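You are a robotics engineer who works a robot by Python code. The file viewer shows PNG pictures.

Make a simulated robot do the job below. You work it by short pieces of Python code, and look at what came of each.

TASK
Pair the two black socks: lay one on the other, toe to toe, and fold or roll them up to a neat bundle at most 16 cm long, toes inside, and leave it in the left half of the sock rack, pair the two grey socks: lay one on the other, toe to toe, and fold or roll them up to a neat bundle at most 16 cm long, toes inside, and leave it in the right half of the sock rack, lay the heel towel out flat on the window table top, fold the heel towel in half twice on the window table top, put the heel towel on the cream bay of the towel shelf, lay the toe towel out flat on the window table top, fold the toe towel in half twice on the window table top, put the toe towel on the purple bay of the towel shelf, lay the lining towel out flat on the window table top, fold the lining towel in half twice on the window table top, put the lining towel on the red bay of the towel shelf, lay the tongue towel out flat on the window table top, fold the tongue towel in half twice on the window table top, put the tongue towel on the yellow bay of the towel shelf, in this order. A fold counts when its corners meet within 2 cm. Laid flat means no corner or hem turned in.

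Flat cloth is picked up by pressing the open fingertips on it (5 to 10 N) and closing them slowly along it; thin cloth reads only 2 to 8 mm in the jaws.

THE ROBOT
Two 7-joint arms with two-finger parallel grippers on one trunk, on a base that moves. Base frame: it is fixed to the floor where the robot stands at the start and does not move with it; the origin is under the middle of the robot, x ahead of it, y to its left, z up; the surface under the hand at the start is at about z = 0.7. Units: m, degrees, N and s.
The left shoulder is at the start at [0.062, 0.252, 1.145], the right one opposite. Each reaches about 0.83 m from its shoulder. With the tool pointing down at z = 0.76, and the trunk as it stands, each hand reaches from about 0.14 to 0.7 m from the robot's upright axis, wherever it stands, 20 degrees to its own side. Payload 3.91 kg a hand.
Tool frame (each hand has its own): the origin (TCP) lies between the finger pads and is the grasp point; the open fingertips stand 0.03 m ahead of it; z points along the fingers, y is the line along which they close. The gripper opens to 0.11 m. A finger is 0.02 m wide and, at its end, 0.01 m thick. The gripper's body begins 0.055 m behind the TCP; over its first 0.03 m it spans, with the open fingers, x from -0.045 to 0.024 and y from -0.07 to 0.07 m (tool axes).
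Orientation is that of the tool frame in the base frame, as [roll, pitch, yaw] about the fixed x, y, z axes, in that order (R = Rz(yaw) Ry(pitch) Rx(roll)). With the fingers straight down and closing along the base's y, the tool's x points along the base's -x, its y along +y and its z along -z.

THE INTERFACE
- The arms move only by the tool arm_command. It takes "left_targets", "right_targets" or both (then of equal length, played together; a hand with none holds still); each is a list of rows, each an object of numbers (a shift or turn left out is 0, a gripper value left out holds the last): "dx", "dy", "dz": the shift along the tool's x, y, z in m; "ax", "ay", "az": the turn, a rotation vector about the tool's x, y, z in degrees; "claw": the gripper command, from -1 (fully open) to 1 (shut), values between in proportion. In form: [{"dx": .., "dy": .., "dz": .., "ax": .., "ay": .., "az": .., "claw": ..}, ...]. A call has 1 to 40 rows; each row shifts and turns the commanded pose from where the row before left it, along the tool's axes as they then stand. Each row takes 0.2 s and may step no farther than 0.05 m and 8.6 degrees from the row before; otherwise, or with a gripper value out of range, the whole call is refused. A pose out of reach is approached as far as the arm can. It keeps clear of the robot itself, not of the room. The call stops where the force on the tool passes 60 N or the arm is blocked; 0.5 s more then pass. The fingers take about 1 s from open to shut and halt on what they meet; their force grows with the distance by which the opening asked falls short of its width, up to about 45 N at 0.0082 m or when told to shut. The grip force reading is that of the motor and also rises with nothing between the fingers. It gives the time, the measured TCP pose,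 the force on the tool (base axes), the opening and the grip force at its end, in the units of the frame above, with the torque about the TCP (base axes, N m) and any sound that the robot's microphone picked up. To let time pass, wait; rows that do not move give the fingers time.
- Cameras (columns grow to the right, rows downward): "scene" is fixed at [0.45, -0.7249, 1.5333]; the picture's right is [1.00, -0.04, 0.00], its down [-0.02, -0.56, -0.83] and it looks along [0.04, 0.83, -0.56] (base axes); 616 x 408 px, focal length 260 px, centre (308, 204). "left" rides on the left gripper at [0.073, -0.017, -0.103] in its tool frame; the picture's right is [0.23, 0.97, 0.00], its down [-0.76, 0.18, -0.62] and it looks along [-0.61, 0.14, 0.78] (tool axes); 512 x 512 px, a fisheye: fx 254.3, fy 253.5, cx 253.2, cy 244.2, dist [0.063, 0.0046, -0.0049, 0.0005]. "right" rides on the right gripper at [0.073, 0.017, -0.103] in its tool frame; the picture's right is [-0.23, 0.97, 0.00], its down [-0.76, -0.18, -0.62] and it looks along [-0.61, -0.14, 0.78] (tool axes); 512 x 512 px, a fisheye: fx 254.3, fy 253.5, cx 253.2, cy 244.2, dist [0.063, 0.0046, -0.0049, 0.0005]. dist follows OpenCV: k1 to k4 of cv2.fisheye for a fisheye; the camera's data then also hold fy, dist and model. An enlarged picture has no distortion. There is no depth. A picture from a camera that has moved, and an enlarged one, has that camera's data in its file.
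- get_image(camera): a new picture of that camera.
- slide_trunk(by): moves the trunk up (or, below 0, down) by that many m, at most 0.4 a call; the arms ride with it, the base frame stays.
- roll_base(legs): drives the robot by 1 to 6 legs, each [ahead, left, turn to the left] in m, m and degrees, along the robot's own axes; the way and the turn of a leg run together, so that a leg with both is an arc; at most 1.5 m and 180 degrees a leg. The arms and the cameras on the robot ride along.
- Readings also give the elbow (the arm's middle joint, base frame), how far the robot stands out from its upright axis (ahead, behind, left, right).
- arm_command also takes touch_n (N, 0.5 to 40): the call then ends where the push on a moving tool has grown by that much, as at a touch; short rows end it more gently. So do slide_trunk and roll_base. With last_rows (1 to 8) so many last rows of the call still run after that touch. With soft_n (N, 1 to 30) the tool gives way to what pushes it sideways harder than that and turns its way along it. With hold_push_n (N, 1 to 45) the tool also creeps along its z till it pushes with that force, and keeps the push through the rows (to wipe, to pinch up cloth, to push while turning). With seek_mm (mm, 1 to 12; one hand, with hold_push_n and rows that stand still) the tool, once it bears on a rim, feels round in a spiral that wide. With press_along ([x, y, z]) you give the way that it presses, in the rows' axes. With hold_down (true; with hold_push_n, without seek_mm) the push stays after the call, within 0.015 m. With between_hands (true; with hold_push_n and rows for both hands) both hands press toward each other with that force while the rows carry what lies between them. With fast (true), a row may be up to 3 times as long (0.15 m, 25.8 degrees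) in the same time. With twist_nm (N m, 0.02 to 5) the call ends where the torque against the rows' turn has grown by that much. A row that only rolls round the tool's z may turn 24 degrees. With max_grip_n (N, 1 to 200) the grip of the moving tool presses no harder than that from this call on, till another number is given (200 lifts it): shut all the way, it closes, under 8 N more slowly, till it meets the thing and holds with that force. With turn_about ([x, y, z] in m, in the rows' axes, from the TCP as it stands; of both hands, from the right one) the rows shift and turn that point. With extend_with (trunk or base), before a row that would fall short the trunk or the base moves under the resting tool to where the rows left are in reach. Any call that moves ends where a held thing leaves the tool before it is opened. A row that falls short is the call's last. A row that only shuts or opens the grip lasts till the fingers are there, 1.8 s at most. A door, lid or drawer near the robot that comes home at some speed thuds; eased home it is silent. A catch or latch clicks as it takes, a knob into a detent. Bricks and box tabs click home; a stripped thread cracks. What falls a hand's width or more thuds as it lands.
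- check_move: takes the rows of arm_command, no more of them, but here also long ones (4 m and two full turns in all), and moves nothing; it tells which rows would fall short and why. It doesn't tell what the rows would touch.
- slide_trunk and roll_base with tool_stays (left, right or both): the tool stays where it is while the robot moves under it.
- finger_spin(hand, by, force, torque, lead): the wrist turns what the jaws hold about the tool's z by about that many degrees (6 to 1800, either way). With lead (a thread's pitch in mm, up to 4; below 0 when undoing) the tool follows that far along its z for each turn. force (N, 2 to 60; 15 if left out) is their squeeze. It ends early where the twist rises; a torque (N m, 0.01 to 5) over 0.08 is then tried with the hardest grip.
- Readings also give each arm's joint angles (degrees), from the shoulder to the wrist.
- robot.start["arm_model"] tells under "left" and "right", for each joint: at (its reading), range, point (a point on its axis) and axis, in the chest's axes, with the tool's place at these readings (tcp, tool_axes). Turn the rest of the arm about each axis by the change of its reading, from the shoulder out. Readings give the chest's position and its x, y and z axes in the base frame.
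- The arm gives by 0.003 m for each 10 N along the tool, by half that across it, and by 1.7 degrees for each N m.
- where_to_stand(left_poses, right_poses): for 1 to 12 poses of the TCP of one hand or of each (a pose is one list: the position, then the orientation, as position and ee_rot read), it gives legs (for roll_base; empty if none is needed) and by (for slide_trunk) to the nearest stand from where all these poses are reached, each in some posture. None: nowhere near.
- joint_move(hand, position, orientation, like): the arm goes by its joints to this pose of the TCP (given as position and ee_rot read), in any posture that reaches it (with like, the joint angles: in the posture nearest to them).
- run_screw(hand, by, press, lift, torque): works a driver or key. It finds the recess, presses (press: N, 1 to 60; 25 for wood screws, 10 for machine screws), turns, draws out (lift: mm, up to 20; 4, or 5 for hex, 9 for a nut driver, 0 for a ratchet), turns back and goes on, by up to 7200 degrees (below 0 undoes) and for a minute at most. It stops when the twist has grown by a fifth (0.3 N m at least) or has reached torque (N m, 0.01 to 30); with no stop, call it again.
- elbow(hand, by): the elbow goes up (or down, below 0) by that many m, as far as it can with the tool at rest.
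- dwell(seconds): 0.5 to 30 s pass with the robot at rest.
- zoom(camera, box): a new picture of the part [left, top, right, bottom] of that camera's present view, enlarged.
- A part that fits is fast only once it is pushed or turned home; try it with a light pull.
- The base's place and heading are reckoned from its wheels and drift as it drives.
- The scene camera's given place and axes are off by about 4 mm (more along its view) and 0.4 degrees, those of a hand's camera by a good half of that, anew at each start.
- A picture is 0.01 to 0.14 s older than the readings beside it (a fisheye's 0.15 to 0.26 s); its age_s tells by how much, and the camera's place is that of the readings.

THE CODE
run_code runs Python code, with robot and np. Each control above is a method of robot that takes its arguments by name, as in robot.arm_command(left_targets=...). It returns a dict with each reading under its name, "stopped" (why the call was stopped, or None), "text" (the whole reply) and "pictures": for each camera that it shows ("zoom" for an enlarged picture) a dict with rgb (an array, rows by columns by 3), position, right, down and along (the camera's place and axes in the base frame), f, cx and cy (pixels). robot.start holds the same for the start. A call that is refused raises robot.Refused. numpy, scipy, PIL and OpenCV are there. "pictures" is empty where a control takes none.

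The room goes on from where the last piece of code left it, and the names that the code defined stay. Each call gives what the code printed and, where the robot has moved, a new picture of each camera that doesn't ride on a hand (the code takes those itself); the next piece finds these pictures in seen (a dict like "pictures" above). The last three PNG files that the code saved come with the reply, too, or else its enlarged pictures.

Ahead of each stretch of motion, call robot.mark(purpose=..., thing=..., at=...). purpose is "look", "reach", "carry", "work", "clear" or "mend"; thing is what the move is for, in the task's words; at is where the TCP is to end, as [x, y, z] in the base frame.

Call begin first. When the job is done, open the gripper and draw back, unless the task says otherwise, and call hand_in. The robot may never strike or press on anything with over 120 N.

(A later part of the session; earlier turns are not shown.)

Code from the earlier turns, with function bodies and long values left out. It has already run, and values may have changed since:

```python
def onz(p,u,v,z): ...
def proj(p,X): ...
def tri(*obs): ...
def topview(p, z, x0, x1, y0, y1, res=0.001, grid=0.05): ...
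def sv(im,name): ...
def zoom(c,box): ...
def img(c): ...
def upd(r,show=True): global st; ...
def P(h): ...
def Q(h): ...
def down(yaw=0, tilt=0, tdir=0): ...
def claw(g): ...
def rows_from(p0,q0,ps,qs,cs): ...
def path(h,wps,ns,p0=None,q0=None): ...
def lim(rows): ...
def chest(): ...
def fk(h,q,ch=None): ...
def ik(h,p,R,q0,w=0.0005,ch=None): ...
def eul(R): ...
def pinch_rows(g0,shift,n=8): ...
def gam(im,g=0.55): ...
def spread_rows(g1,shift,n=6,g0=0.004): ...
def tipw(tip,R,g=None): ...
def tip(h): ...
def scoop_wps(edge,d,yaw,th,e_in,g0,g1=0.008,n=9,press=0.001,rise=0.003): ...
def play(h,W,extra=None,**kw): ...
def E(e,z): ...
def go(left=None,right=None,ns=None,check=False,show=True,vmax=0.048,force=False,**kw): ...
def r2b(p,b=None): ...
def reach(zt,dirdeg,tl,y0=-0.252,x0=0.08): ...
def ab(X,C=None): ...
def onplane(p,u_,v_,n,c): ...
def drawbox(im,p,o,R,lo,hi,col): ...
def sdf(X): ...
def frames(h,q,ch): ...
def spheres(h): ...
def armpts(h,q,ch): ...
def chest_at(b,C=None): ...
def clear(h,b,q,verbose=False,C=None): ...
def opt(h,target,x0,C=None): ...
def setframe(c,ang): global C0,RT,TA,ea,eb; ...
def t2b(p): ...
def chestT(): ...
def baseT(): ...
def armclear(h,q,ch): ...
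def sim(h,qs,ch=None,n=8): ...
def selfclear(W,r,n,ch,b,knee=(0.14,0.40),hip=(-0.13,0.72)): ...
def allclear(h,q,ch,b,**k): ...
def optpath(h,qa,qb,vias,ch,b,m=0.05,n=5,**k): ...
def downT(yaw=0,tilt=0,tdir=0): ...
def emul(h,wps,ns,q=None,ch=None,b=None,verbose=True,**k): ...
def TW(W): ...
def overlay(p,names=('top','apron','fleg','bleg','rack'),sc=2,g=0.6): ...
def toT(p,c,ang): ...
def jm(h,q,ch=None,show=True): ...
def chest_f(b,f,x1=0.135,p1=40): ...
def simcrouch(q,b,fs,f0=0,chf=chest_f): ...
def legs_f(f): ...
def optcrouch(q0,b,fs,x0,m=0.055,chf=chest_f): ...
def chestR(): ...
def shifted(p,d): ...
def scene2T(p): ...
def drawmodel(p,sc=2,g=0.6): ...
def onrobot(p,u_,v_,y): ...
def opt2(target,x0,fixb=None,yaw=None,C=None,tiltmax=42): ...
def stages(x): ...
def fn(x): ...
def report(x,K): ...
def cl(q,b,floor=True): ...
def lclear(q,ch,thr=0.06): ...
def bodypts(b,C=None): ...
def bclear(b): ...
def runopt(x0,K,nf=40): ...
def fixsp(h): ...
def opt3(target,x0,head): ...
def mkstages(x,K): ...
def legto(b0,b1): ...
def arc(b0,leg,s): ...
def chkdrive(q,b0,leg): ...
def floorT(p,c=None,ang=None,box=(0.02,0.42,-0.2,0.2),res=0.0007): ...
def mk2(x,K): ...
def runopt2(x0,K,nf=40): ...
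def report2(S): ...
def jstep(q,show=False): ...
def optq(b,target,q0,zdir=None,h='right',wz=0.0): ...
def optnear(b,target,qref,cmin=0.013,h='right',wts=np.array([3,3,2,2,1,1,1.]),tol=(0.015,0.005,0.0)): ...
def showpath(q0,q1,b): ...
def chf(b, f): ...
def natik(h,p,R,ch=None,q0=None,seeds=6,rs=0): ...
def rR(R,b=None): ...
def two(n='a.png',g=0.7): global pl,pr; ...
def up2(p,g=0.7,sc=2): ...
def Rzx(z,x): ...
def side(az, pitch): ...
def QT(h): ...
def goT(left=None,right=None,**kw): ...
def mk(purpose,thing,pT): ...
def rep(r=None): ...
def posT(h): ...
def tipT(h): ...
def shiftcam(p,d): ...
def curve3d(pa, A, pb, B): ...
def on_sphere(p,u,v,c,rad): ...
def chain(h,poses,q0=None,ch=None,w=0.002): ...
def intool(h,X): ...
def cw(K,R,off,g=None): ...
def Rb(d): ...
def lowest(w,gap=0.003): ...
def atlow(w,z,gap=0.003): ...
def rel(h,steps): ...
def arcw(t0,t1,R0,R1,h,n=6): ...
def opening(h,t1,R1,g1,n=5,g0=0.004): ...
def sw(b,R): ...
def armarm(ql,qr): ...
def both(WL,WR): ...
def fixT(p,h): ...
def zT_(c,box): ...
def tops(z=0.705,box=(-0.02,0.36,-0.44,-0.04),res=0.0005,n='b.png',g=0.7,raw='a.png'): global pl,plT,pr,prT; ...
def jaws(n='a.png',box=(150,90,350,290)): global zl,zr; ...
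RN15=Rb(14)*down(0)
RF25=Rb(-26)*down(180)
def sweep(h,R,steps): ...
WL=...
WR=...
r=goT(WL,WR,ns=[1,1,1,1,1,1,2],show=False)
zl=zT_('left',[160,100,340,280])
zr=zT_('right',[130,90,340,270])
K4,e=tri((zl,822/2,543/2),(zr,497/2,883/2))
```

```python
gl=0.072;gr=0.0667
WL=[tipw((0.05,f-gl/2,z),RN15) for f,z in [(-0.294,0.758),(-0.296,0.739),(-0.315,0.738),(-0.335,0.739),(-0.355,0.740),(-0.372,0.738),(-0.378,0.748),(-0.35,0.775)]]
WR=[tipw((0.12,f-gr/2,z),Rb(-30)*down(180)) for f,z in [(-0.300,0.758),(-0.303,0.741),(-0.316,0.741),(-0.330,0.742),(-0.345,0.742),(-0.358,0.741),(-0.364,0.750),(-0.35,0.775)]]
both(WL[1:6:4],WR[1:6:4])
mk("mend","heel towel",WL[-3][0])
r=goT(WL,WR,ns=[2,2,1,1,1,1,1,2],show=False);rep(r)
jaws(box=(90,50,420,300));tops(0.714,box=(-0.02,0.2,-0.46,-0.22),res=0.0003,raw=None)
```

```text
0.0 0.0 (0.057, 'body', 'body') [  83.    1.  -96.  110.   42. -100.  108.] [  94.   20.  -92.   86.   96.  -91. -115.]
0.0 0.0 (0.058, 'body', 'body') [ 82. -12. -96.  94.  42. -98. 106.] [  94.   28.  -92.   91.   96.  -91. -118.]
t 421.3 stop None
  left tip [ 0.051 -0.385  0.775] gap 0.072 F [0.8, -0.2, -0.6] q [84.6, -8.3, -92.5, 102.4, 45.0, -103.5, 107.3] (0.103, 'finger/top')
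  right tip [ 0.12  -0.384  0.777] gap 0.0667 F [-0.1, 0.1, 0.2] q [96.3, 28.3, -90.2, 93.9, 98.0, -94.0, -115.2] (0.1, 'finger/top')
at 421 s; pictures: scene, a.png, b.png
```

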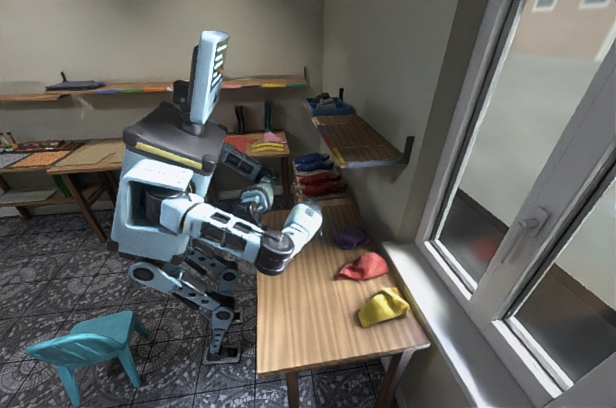

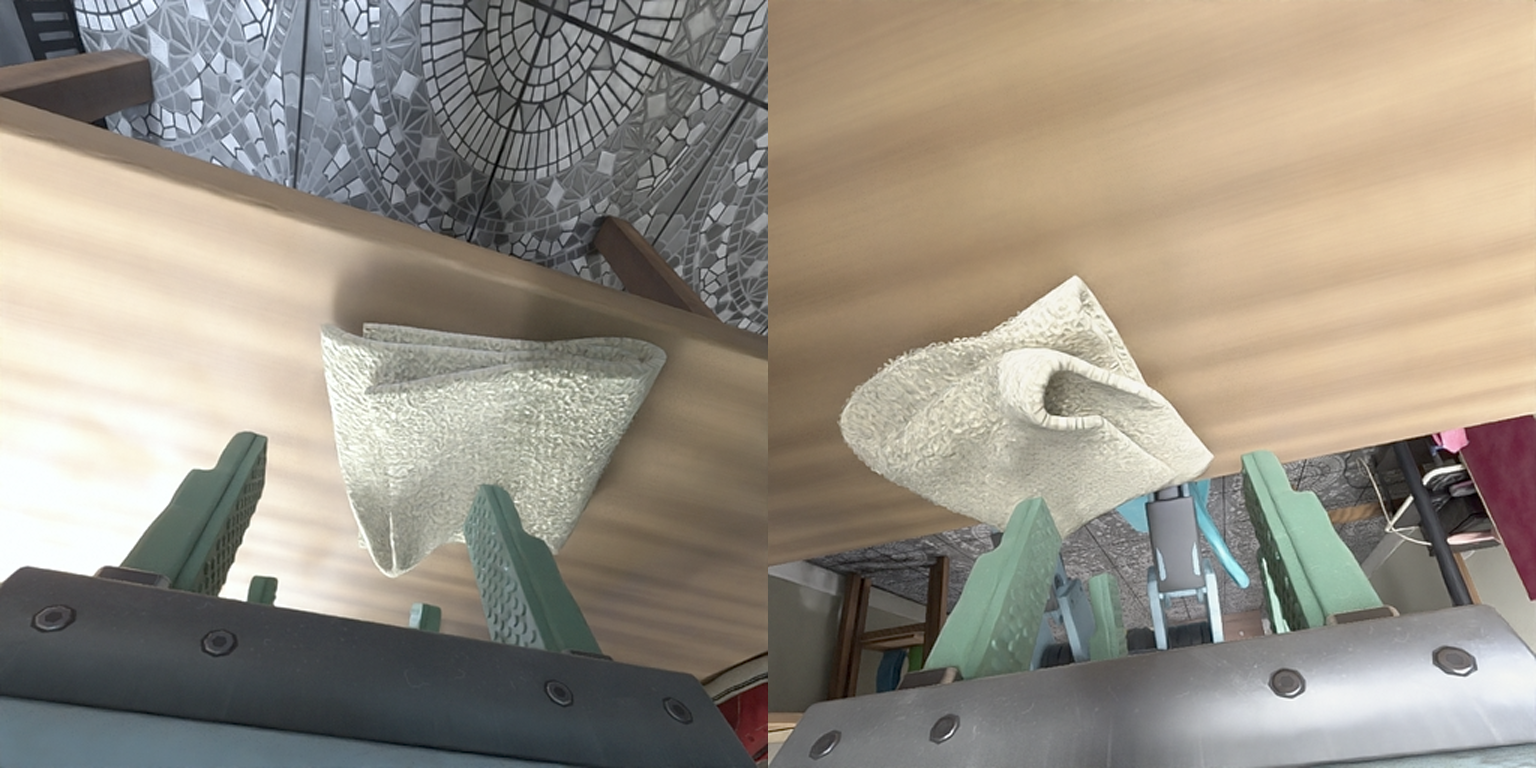

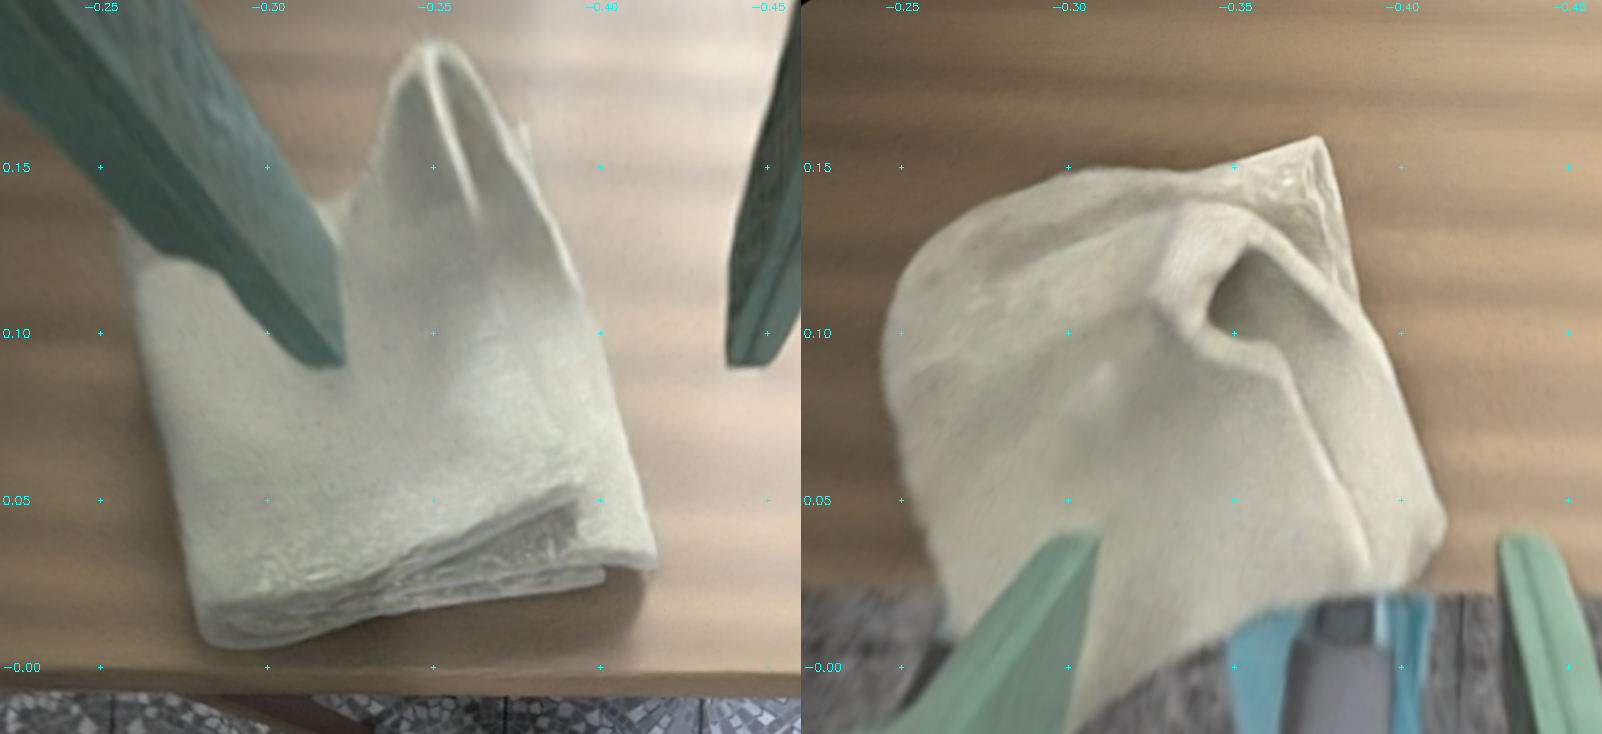

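```python
zl=zT_('left',[200,100,380,280]);zr=zT_('right',[100,80,310,260]);sv(up2(zl,0.9),'a.png');sv(up2(zr,0.9),'b.png')
```

```text
at 421 s; pictures: a.png, b.png
```

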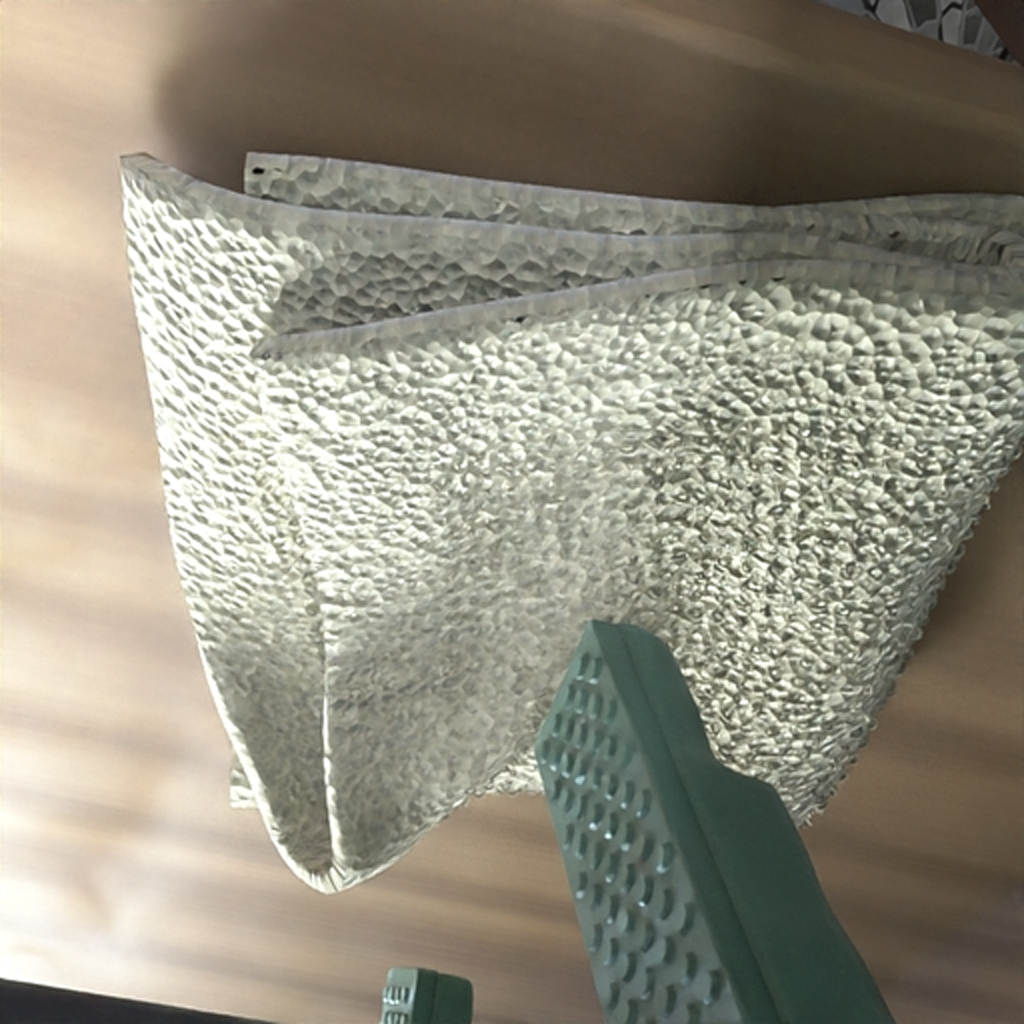

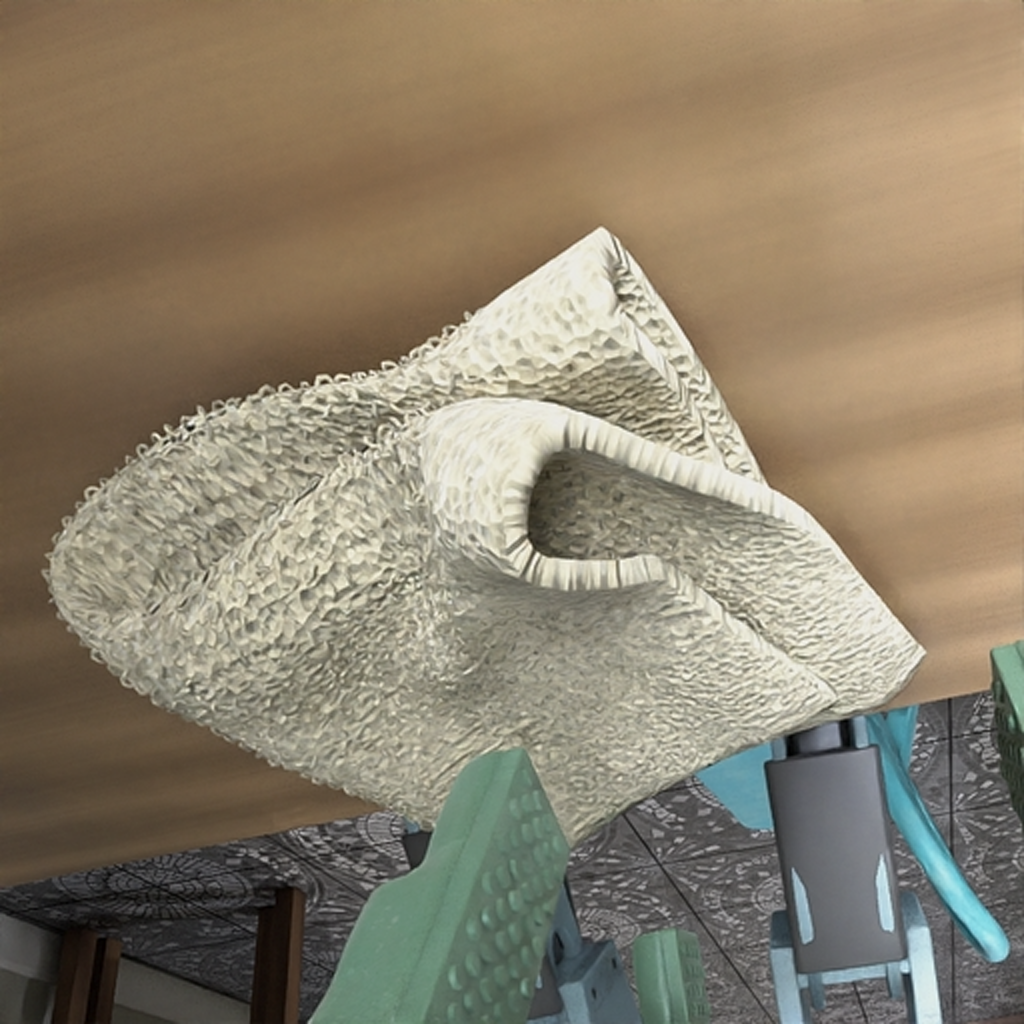

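```python
K4,e=tri((zl,256/2,352/2),(zr,836/2,702/2));print('L4',K4,e)
K3_,e=tri((zl,122/2,157/2),(zr,925/2,652/2));print('L3',K3_,e)
print('L2',onz(zl,247/2,155/2,0.706))
print('hood',tri((zl,330/2,888/2),(zr,520/2,500/2)))
for c in curve3d(zl,np.array([(280,460),(315,580),(325,700),(332,820)])/2,zr,np.array([(836,702),(750,630),(660,570),(560,575),(515,550),(520,480)])/2): print('L4 edge',c)
for c in curve3d(zl,np.array([(160,450),(205,660),(260,810)])/2,zr,np.array([(925,652),(800,515),(680,470),(570,425),(540,450)])/2): print('L3 edge',c)
```

```text
L4 [ 0.0472 -0.3927  0.7252] [0.0014, 0.0014]
L3 [ 0.0333 -0.4159  0.7077] [0.0015, 0.0015]
L2 [ 0.02957174 -0.40040834  0.706     ]
hood (array([ 0.1459, -0.3572,  0.7447]), [0.0001, 0.0001])
L4 edge (array([ 0.0621, -0.3872,  0.7279]), [0.0, 0.0])
L4 edge (array([ 0.0852, -0.3761,  0.726 ]), [0.0, 0.0])
L4 edge (array([ 0.108 , -0.3685,  0.7308]), [0.0, 0.0])
L4 edge (array([ 0.1264, -0.362 ,  0.7432]), [0.0, 0.0])
L3 edge (array([ 0.0713, -0.4053,  0.7195]), [0.0, 0.0])
L3 edge (array([ 0.1104, -0.3909,  0.7245]), [0.0, 0.0])
L3 edge (array([ 0.1381, -0.3741,  0.7345]), [0.0, 0.0])
at 421 s; pictures: none, as the robot has not moved
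```

```python
Rs=down(12,16,-78)
WL=[tipw((0.06,-0.34,0.78),Rb(8)*down(6,8,-80),0.054),tipw((0.072,-0.281,0.755),Rs)]
WR=[tipw((0.15,-0.44,0.80),Rb(-15)*down(150,10,90),0.045),tipw((0.10,-0.50,0.79),down(95,30,95))]
both(WL,WR)
mk("mend","heel towel",WL[-1][0])
r=goT(WL,WR,ns=[5,7],show=False);rep(r)
tops(0.714,box=(-0.02,0.2,-0.46,-0.22),res=0.0003)
```

```text
0.0 0.0 (0.068, 'body', 'body') [ 82.   5. -87. 114.  46. -98. 109.] [ 97.  45. -86. 107.  92. -83. -90.]
0.0 0.0 (0.192, 'body', 'body') [ 77.  22. -82. 120.  49. -85. 105.] [ 88.  72. -86. 122.  94. -55. -55.]
t 424.2 stop None
  left tip [ 0.07  -0.281  0.754] gap 0.0542 F [0.1, -0.4, 0.0] q [76.6, 21.7, -81.9, 120.5, 48.9, -85.9, 105.0] (0.078, 'finger/top')
  right tip [ 0.101 -0.5    0.791] gap 0.0455 F [-0.2, -0.3, 0.2] q [86.1, 72.4, -83.4, 122.3, 94.3, -55.7, -54.7] (0.114, 'finger/top')
at 424 s; pictures: scene, b.png, a.png
```

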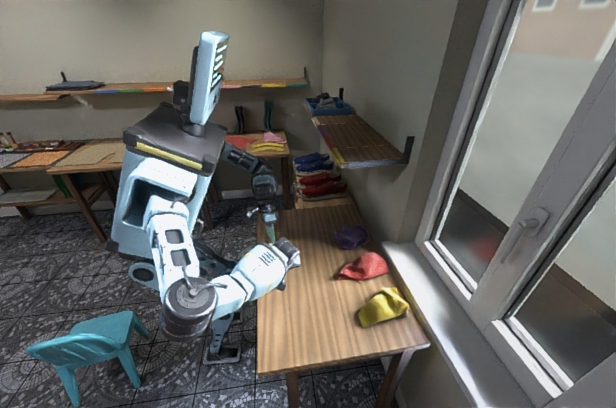

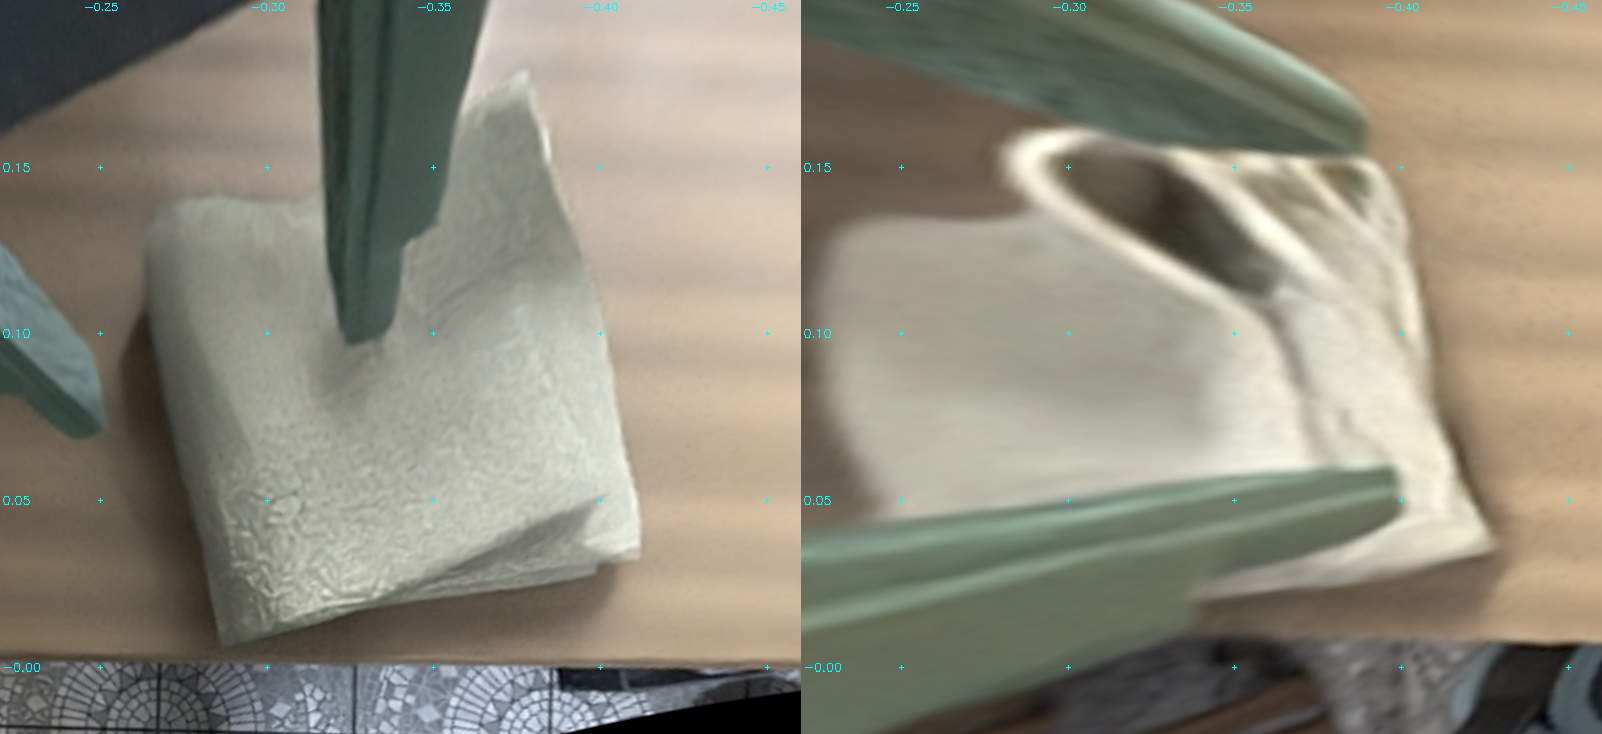

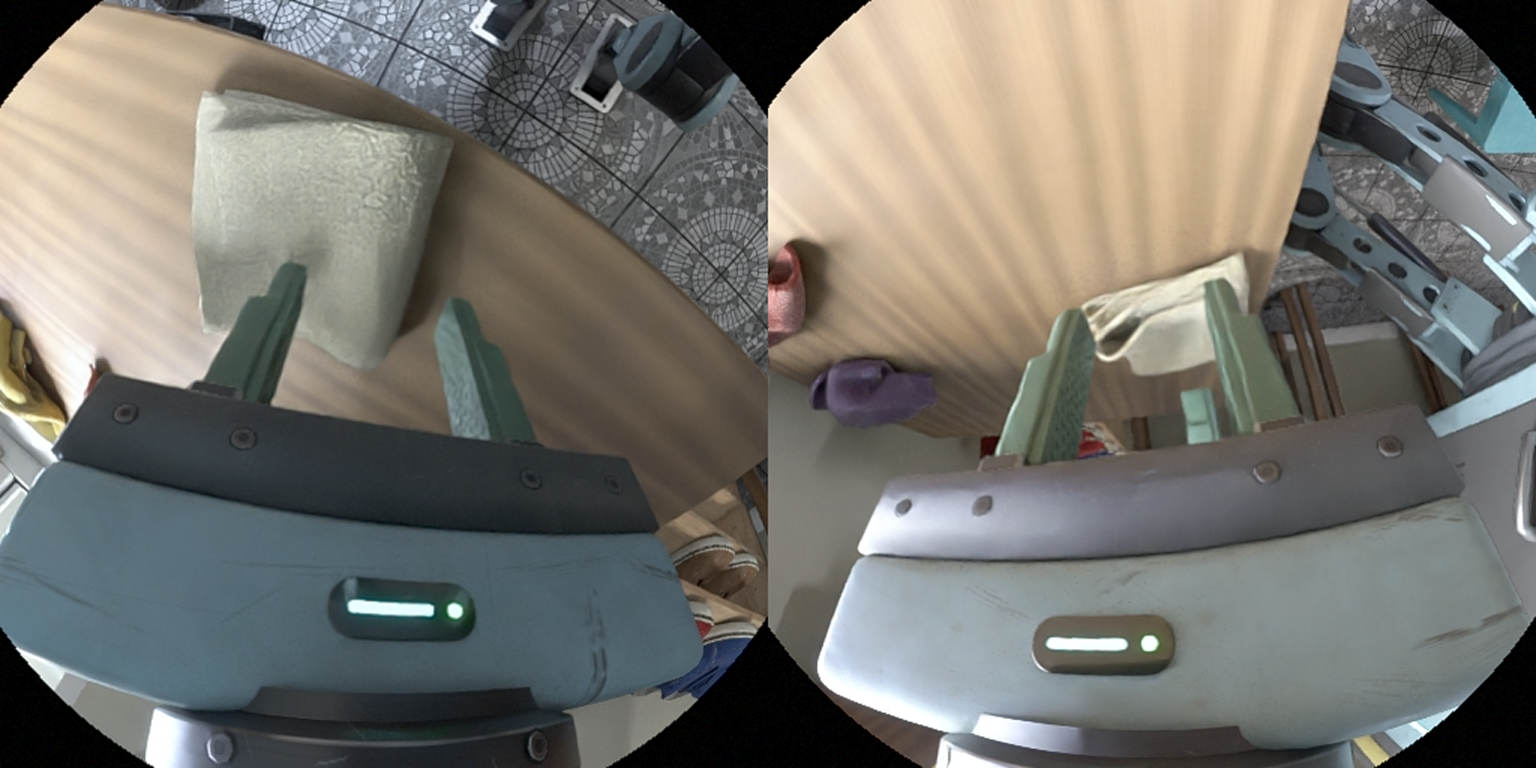

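```python
def scoop2(edge,az,yaw,th,e_in,g0,g1,zin,n=9,zt=0.6998):
    d=np.array([np.cos(np.radians(az)),np.sin(np.radians(az)),0]);R=down(yaw,th,az);s,c=np.sin(np.radians(th)),np.cos(np.radians(th));W=[]
    for i in range(n+1):
        g=g0+(g1-g0)*i/n
        t=np.array([edge[0],edge[1],0])+d*(e_in-g/2*c);t[2]=max(zt+(g/2+0.008)*s,zin-g/2*s)
        W.append(tipw(t,R,g))
    return W
SW=scoop2((0.068,-0.274),-79,11,14,0.040,0.054,0.014,0.7135)
print([round(float(w[0][2]-0.029),4) for w in SW])
mk("reach","heel towel",SW[0][0])
r=goT([SW[0]],None,ns=[4],show=False);rep(r)
mk("work","heel towel",SW[-1][0])
r=goT(SW[1:]+[SW[-1][:2]+(0.0,)],None,ns=[1]*10,show=False);rep(r)
jaws(box=(110,50,390,300))
```

```text
[0.7084, 0.7078, 0.7082, 0.7087, 0.7092, 0.7098, 0.7103, 0.7108, 0.7114, 0.7119]
t 425.4 stop None
  left tip [ 0.071 -0.288  0.709] gap 0.0542 F [0.2, 0.8, 2.4] q [73.4, 20.1, -84.8, 114.1, 45.0, -82.2, 101.7] (0.033, 'finger/top')
  right tip [ 0.101 -0.5    0.791] gap 0.0455 F [0.5, -0.2, -0.5] q [86.2, 72.3, -83.4, 122.3, 94.3, -55.8, -54.8] (0.115, 'finger/top')
t 428.6 stop None
  left tip [ 0.075 -0.307  0.713] gap 0.0107 F [0.7, 0.9, 6.3] q [74.6, 16.0, -85.0, 110.7, 46.1, -83.1, 102.0] (0.038, 'finger/top')
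  right tip [ 0.101 -0.5    0.791] gap 0.0455 F [-0.4, -0.2, -0.8] q [86.0, 72.2, -83.5, 122.1, 94.3, -55.7, -54.9] (0.114, 'finger/top')
at 429 s; pictures: scene, a.png
```

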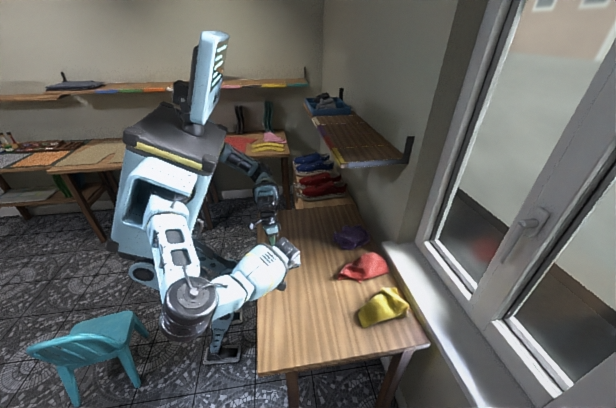

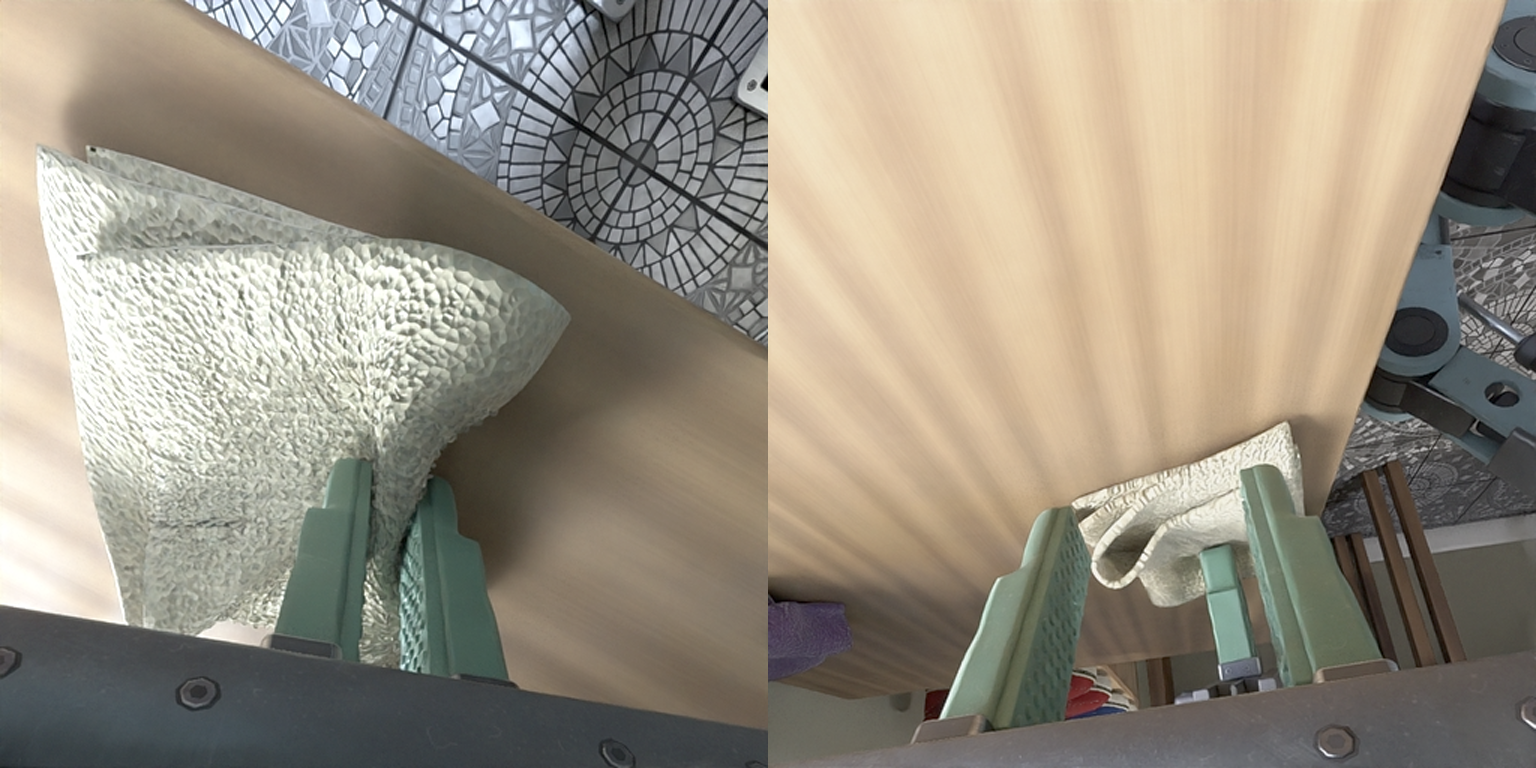

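```python
WL=[tipw((0.09,-0.325,0.77),down(8,8,-80)),tipw((0.13,-0.34,0.835),down(0,0))]
mk("mend","heel towel",WL[-1][0])
r=goT(WL,None,ns=[4,4],show=False);rep(r)
jaws(box=(90,50,420,330))
```

```text
t 430.8 stop None
  left tip [ 0.13  -0.34   0.834] gap 0.0097 F [0.1, -0.2, -0.7] q [95.1, 1.3, -80.9, 96.3, 68.8, -100.3, 92.7] (0.157, 'fore/shelf')
  right tip [ 0.101 -0.5    0.79 ] gap 0.0455 F [-0.6, 1.3, 0.4] q [86.0, 72.2, -83.5, 122.1, 94.3, -55.7, -54.9] (0.114, 'finger/top')
at 431 s; pictures: scene, a.png
```

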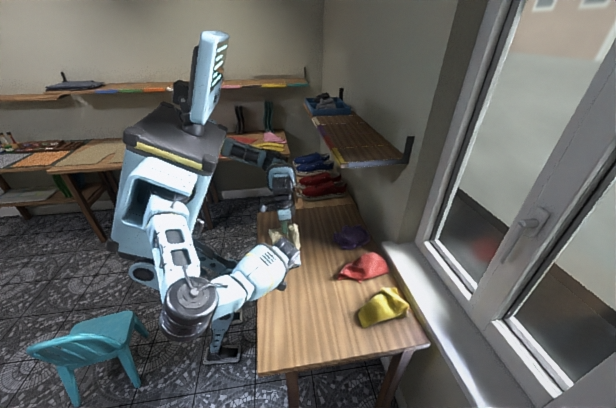

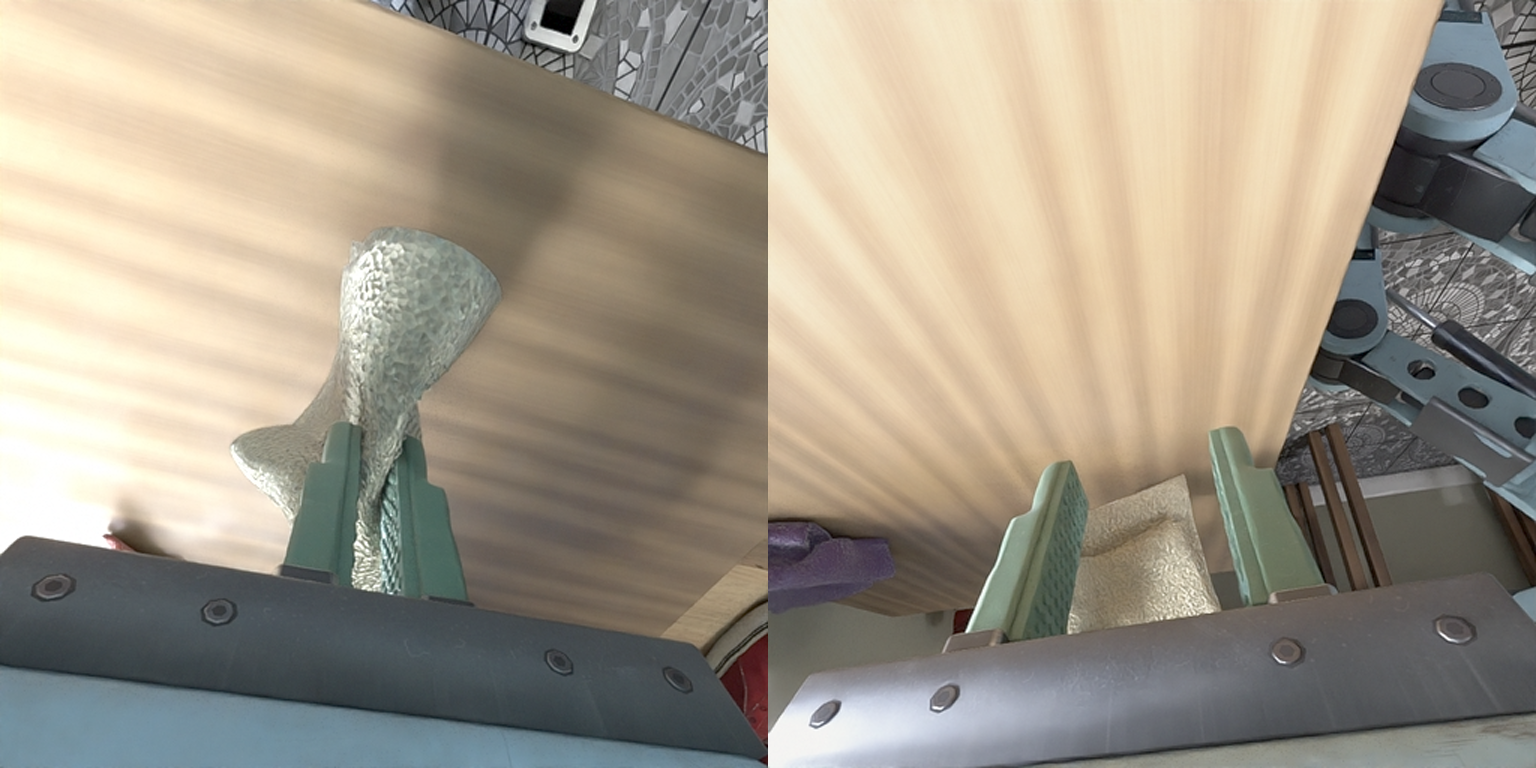

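```python
zr=zT_('right',[195,210,325,310]);sv(up2(zr,0.9),'b.png')
z=zoom('scene',[255,205,315,260]); Zs=scene2T(z);sv(up2(z,0.9),'c.png')
zl=zT_('left',[170,110,320,260]);sv(up2(zl,0.9),'a.png')
```

```text
at 433 s; pictures: b.png, c.png, a.png
```

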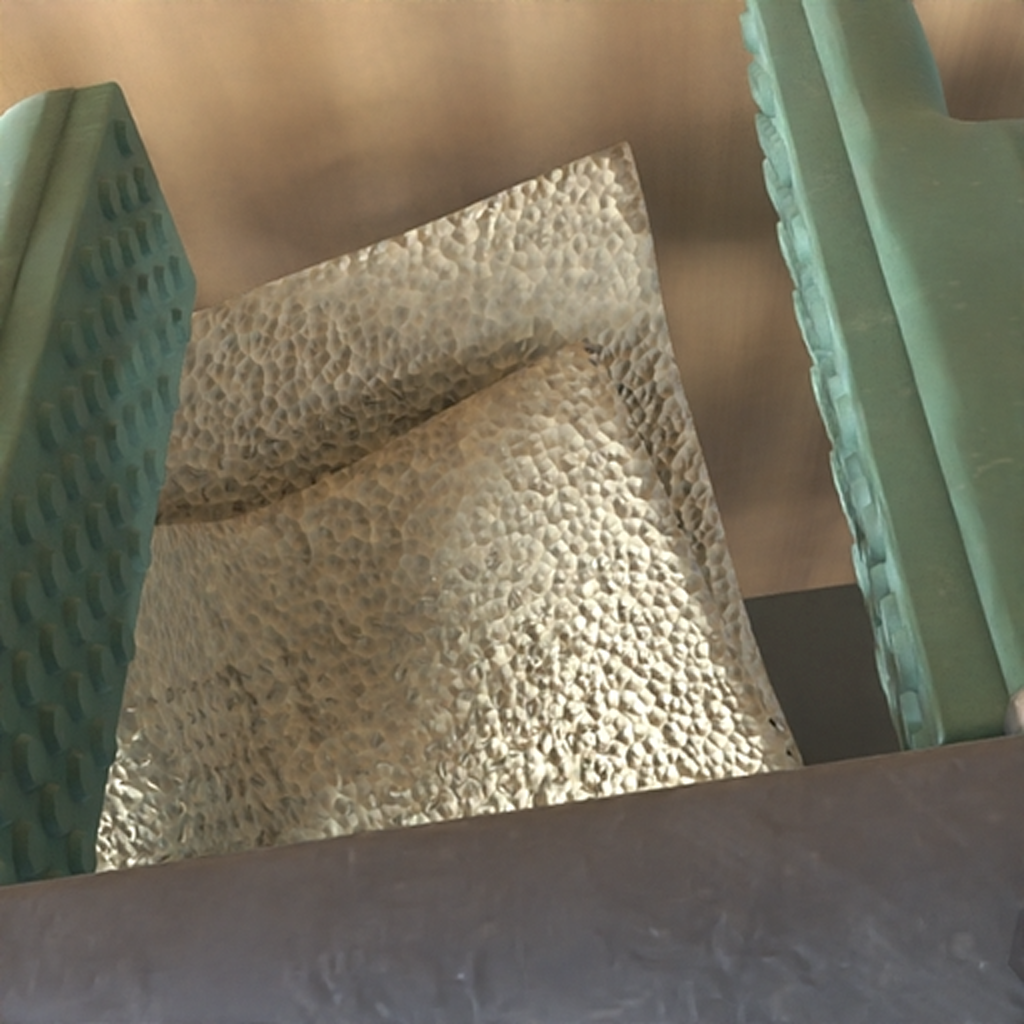

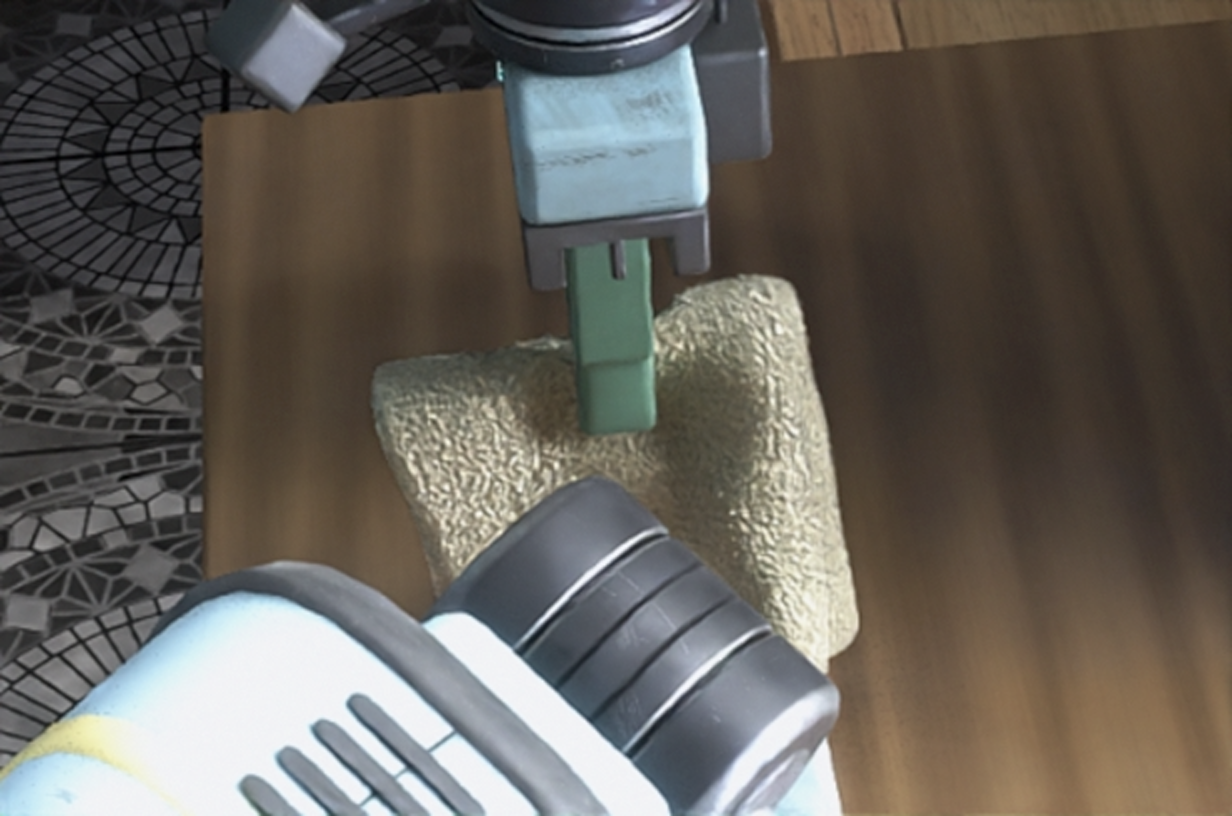

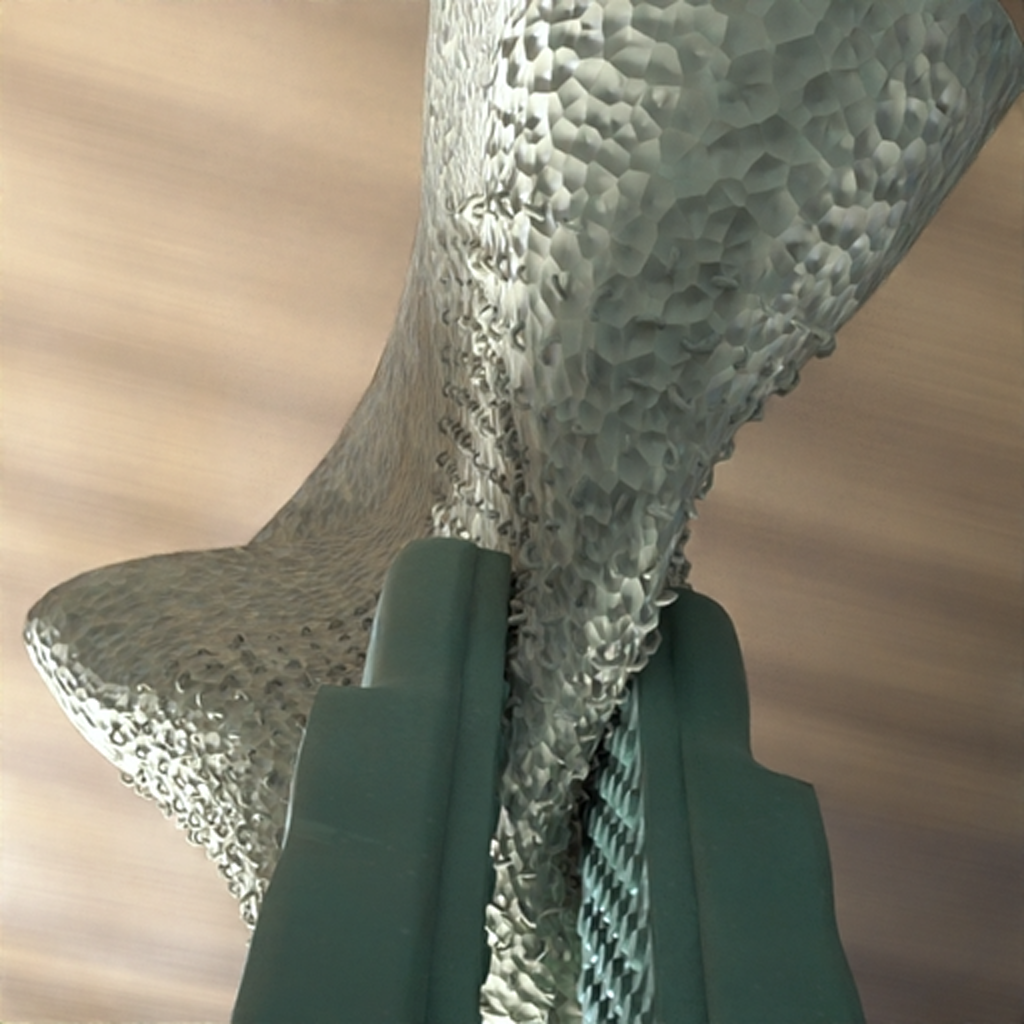

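```python
WL=[tipw((0.14,-0.335,0.808),down(0,2,-90)),tipw((0.14,-0.305,0.78),down(0,6,-90)),tipw((0.14,-0.27,0.748),down(0,10,-90)),tipw((0.14,-0.24,0.722),down(0,14,-90)),tipw((0.14,-0.232,0.717),down(0,14,-90))]
R14=down(0,14,-90)
WL+=[tipw((0.14,-0.232+(g-0.01)/2,0.717+(g-0.01)*0.14),R14,g) for g in (0.02,0.032,0.044,0.056)]+[tipw((0.13,-0.23,0.755),down(0,10,-90),0.036),tipw((0.105,-0.30,0.765),down(0,5,-90))]
mk("mend","heel towel",WL[4][0])
r=goT(WL,None,ns=[2,2,2,2,1,1,1,1,1,2,3],show=False);rep(r)
tops(0.714,box=(0.03,0.25,-0.42,-0.18),res=0.0003,raw=None);jaws(box=(110,50,390,300))
```

```text
t 436.8 stop None
  left tip [ 0.104 -0.3    0.764] gap 0.0359 F [0.6, -0.1, 0.3] q [86.4, 11.7, -84.9, 106.4, 60.2, -92.1, 92.2] (0.092, 'finger/top')
  right tip [ 0.101 -0.5    0.791] gap 0.0455 F [-0.3, -0.6, 0.4] q [86.1, 72.3, -83.4, 122.2, 94.3, -55.8, -54.8] (0.114, 'finger/top')
at 437 s; pictures: scene, b.png, a.png
```

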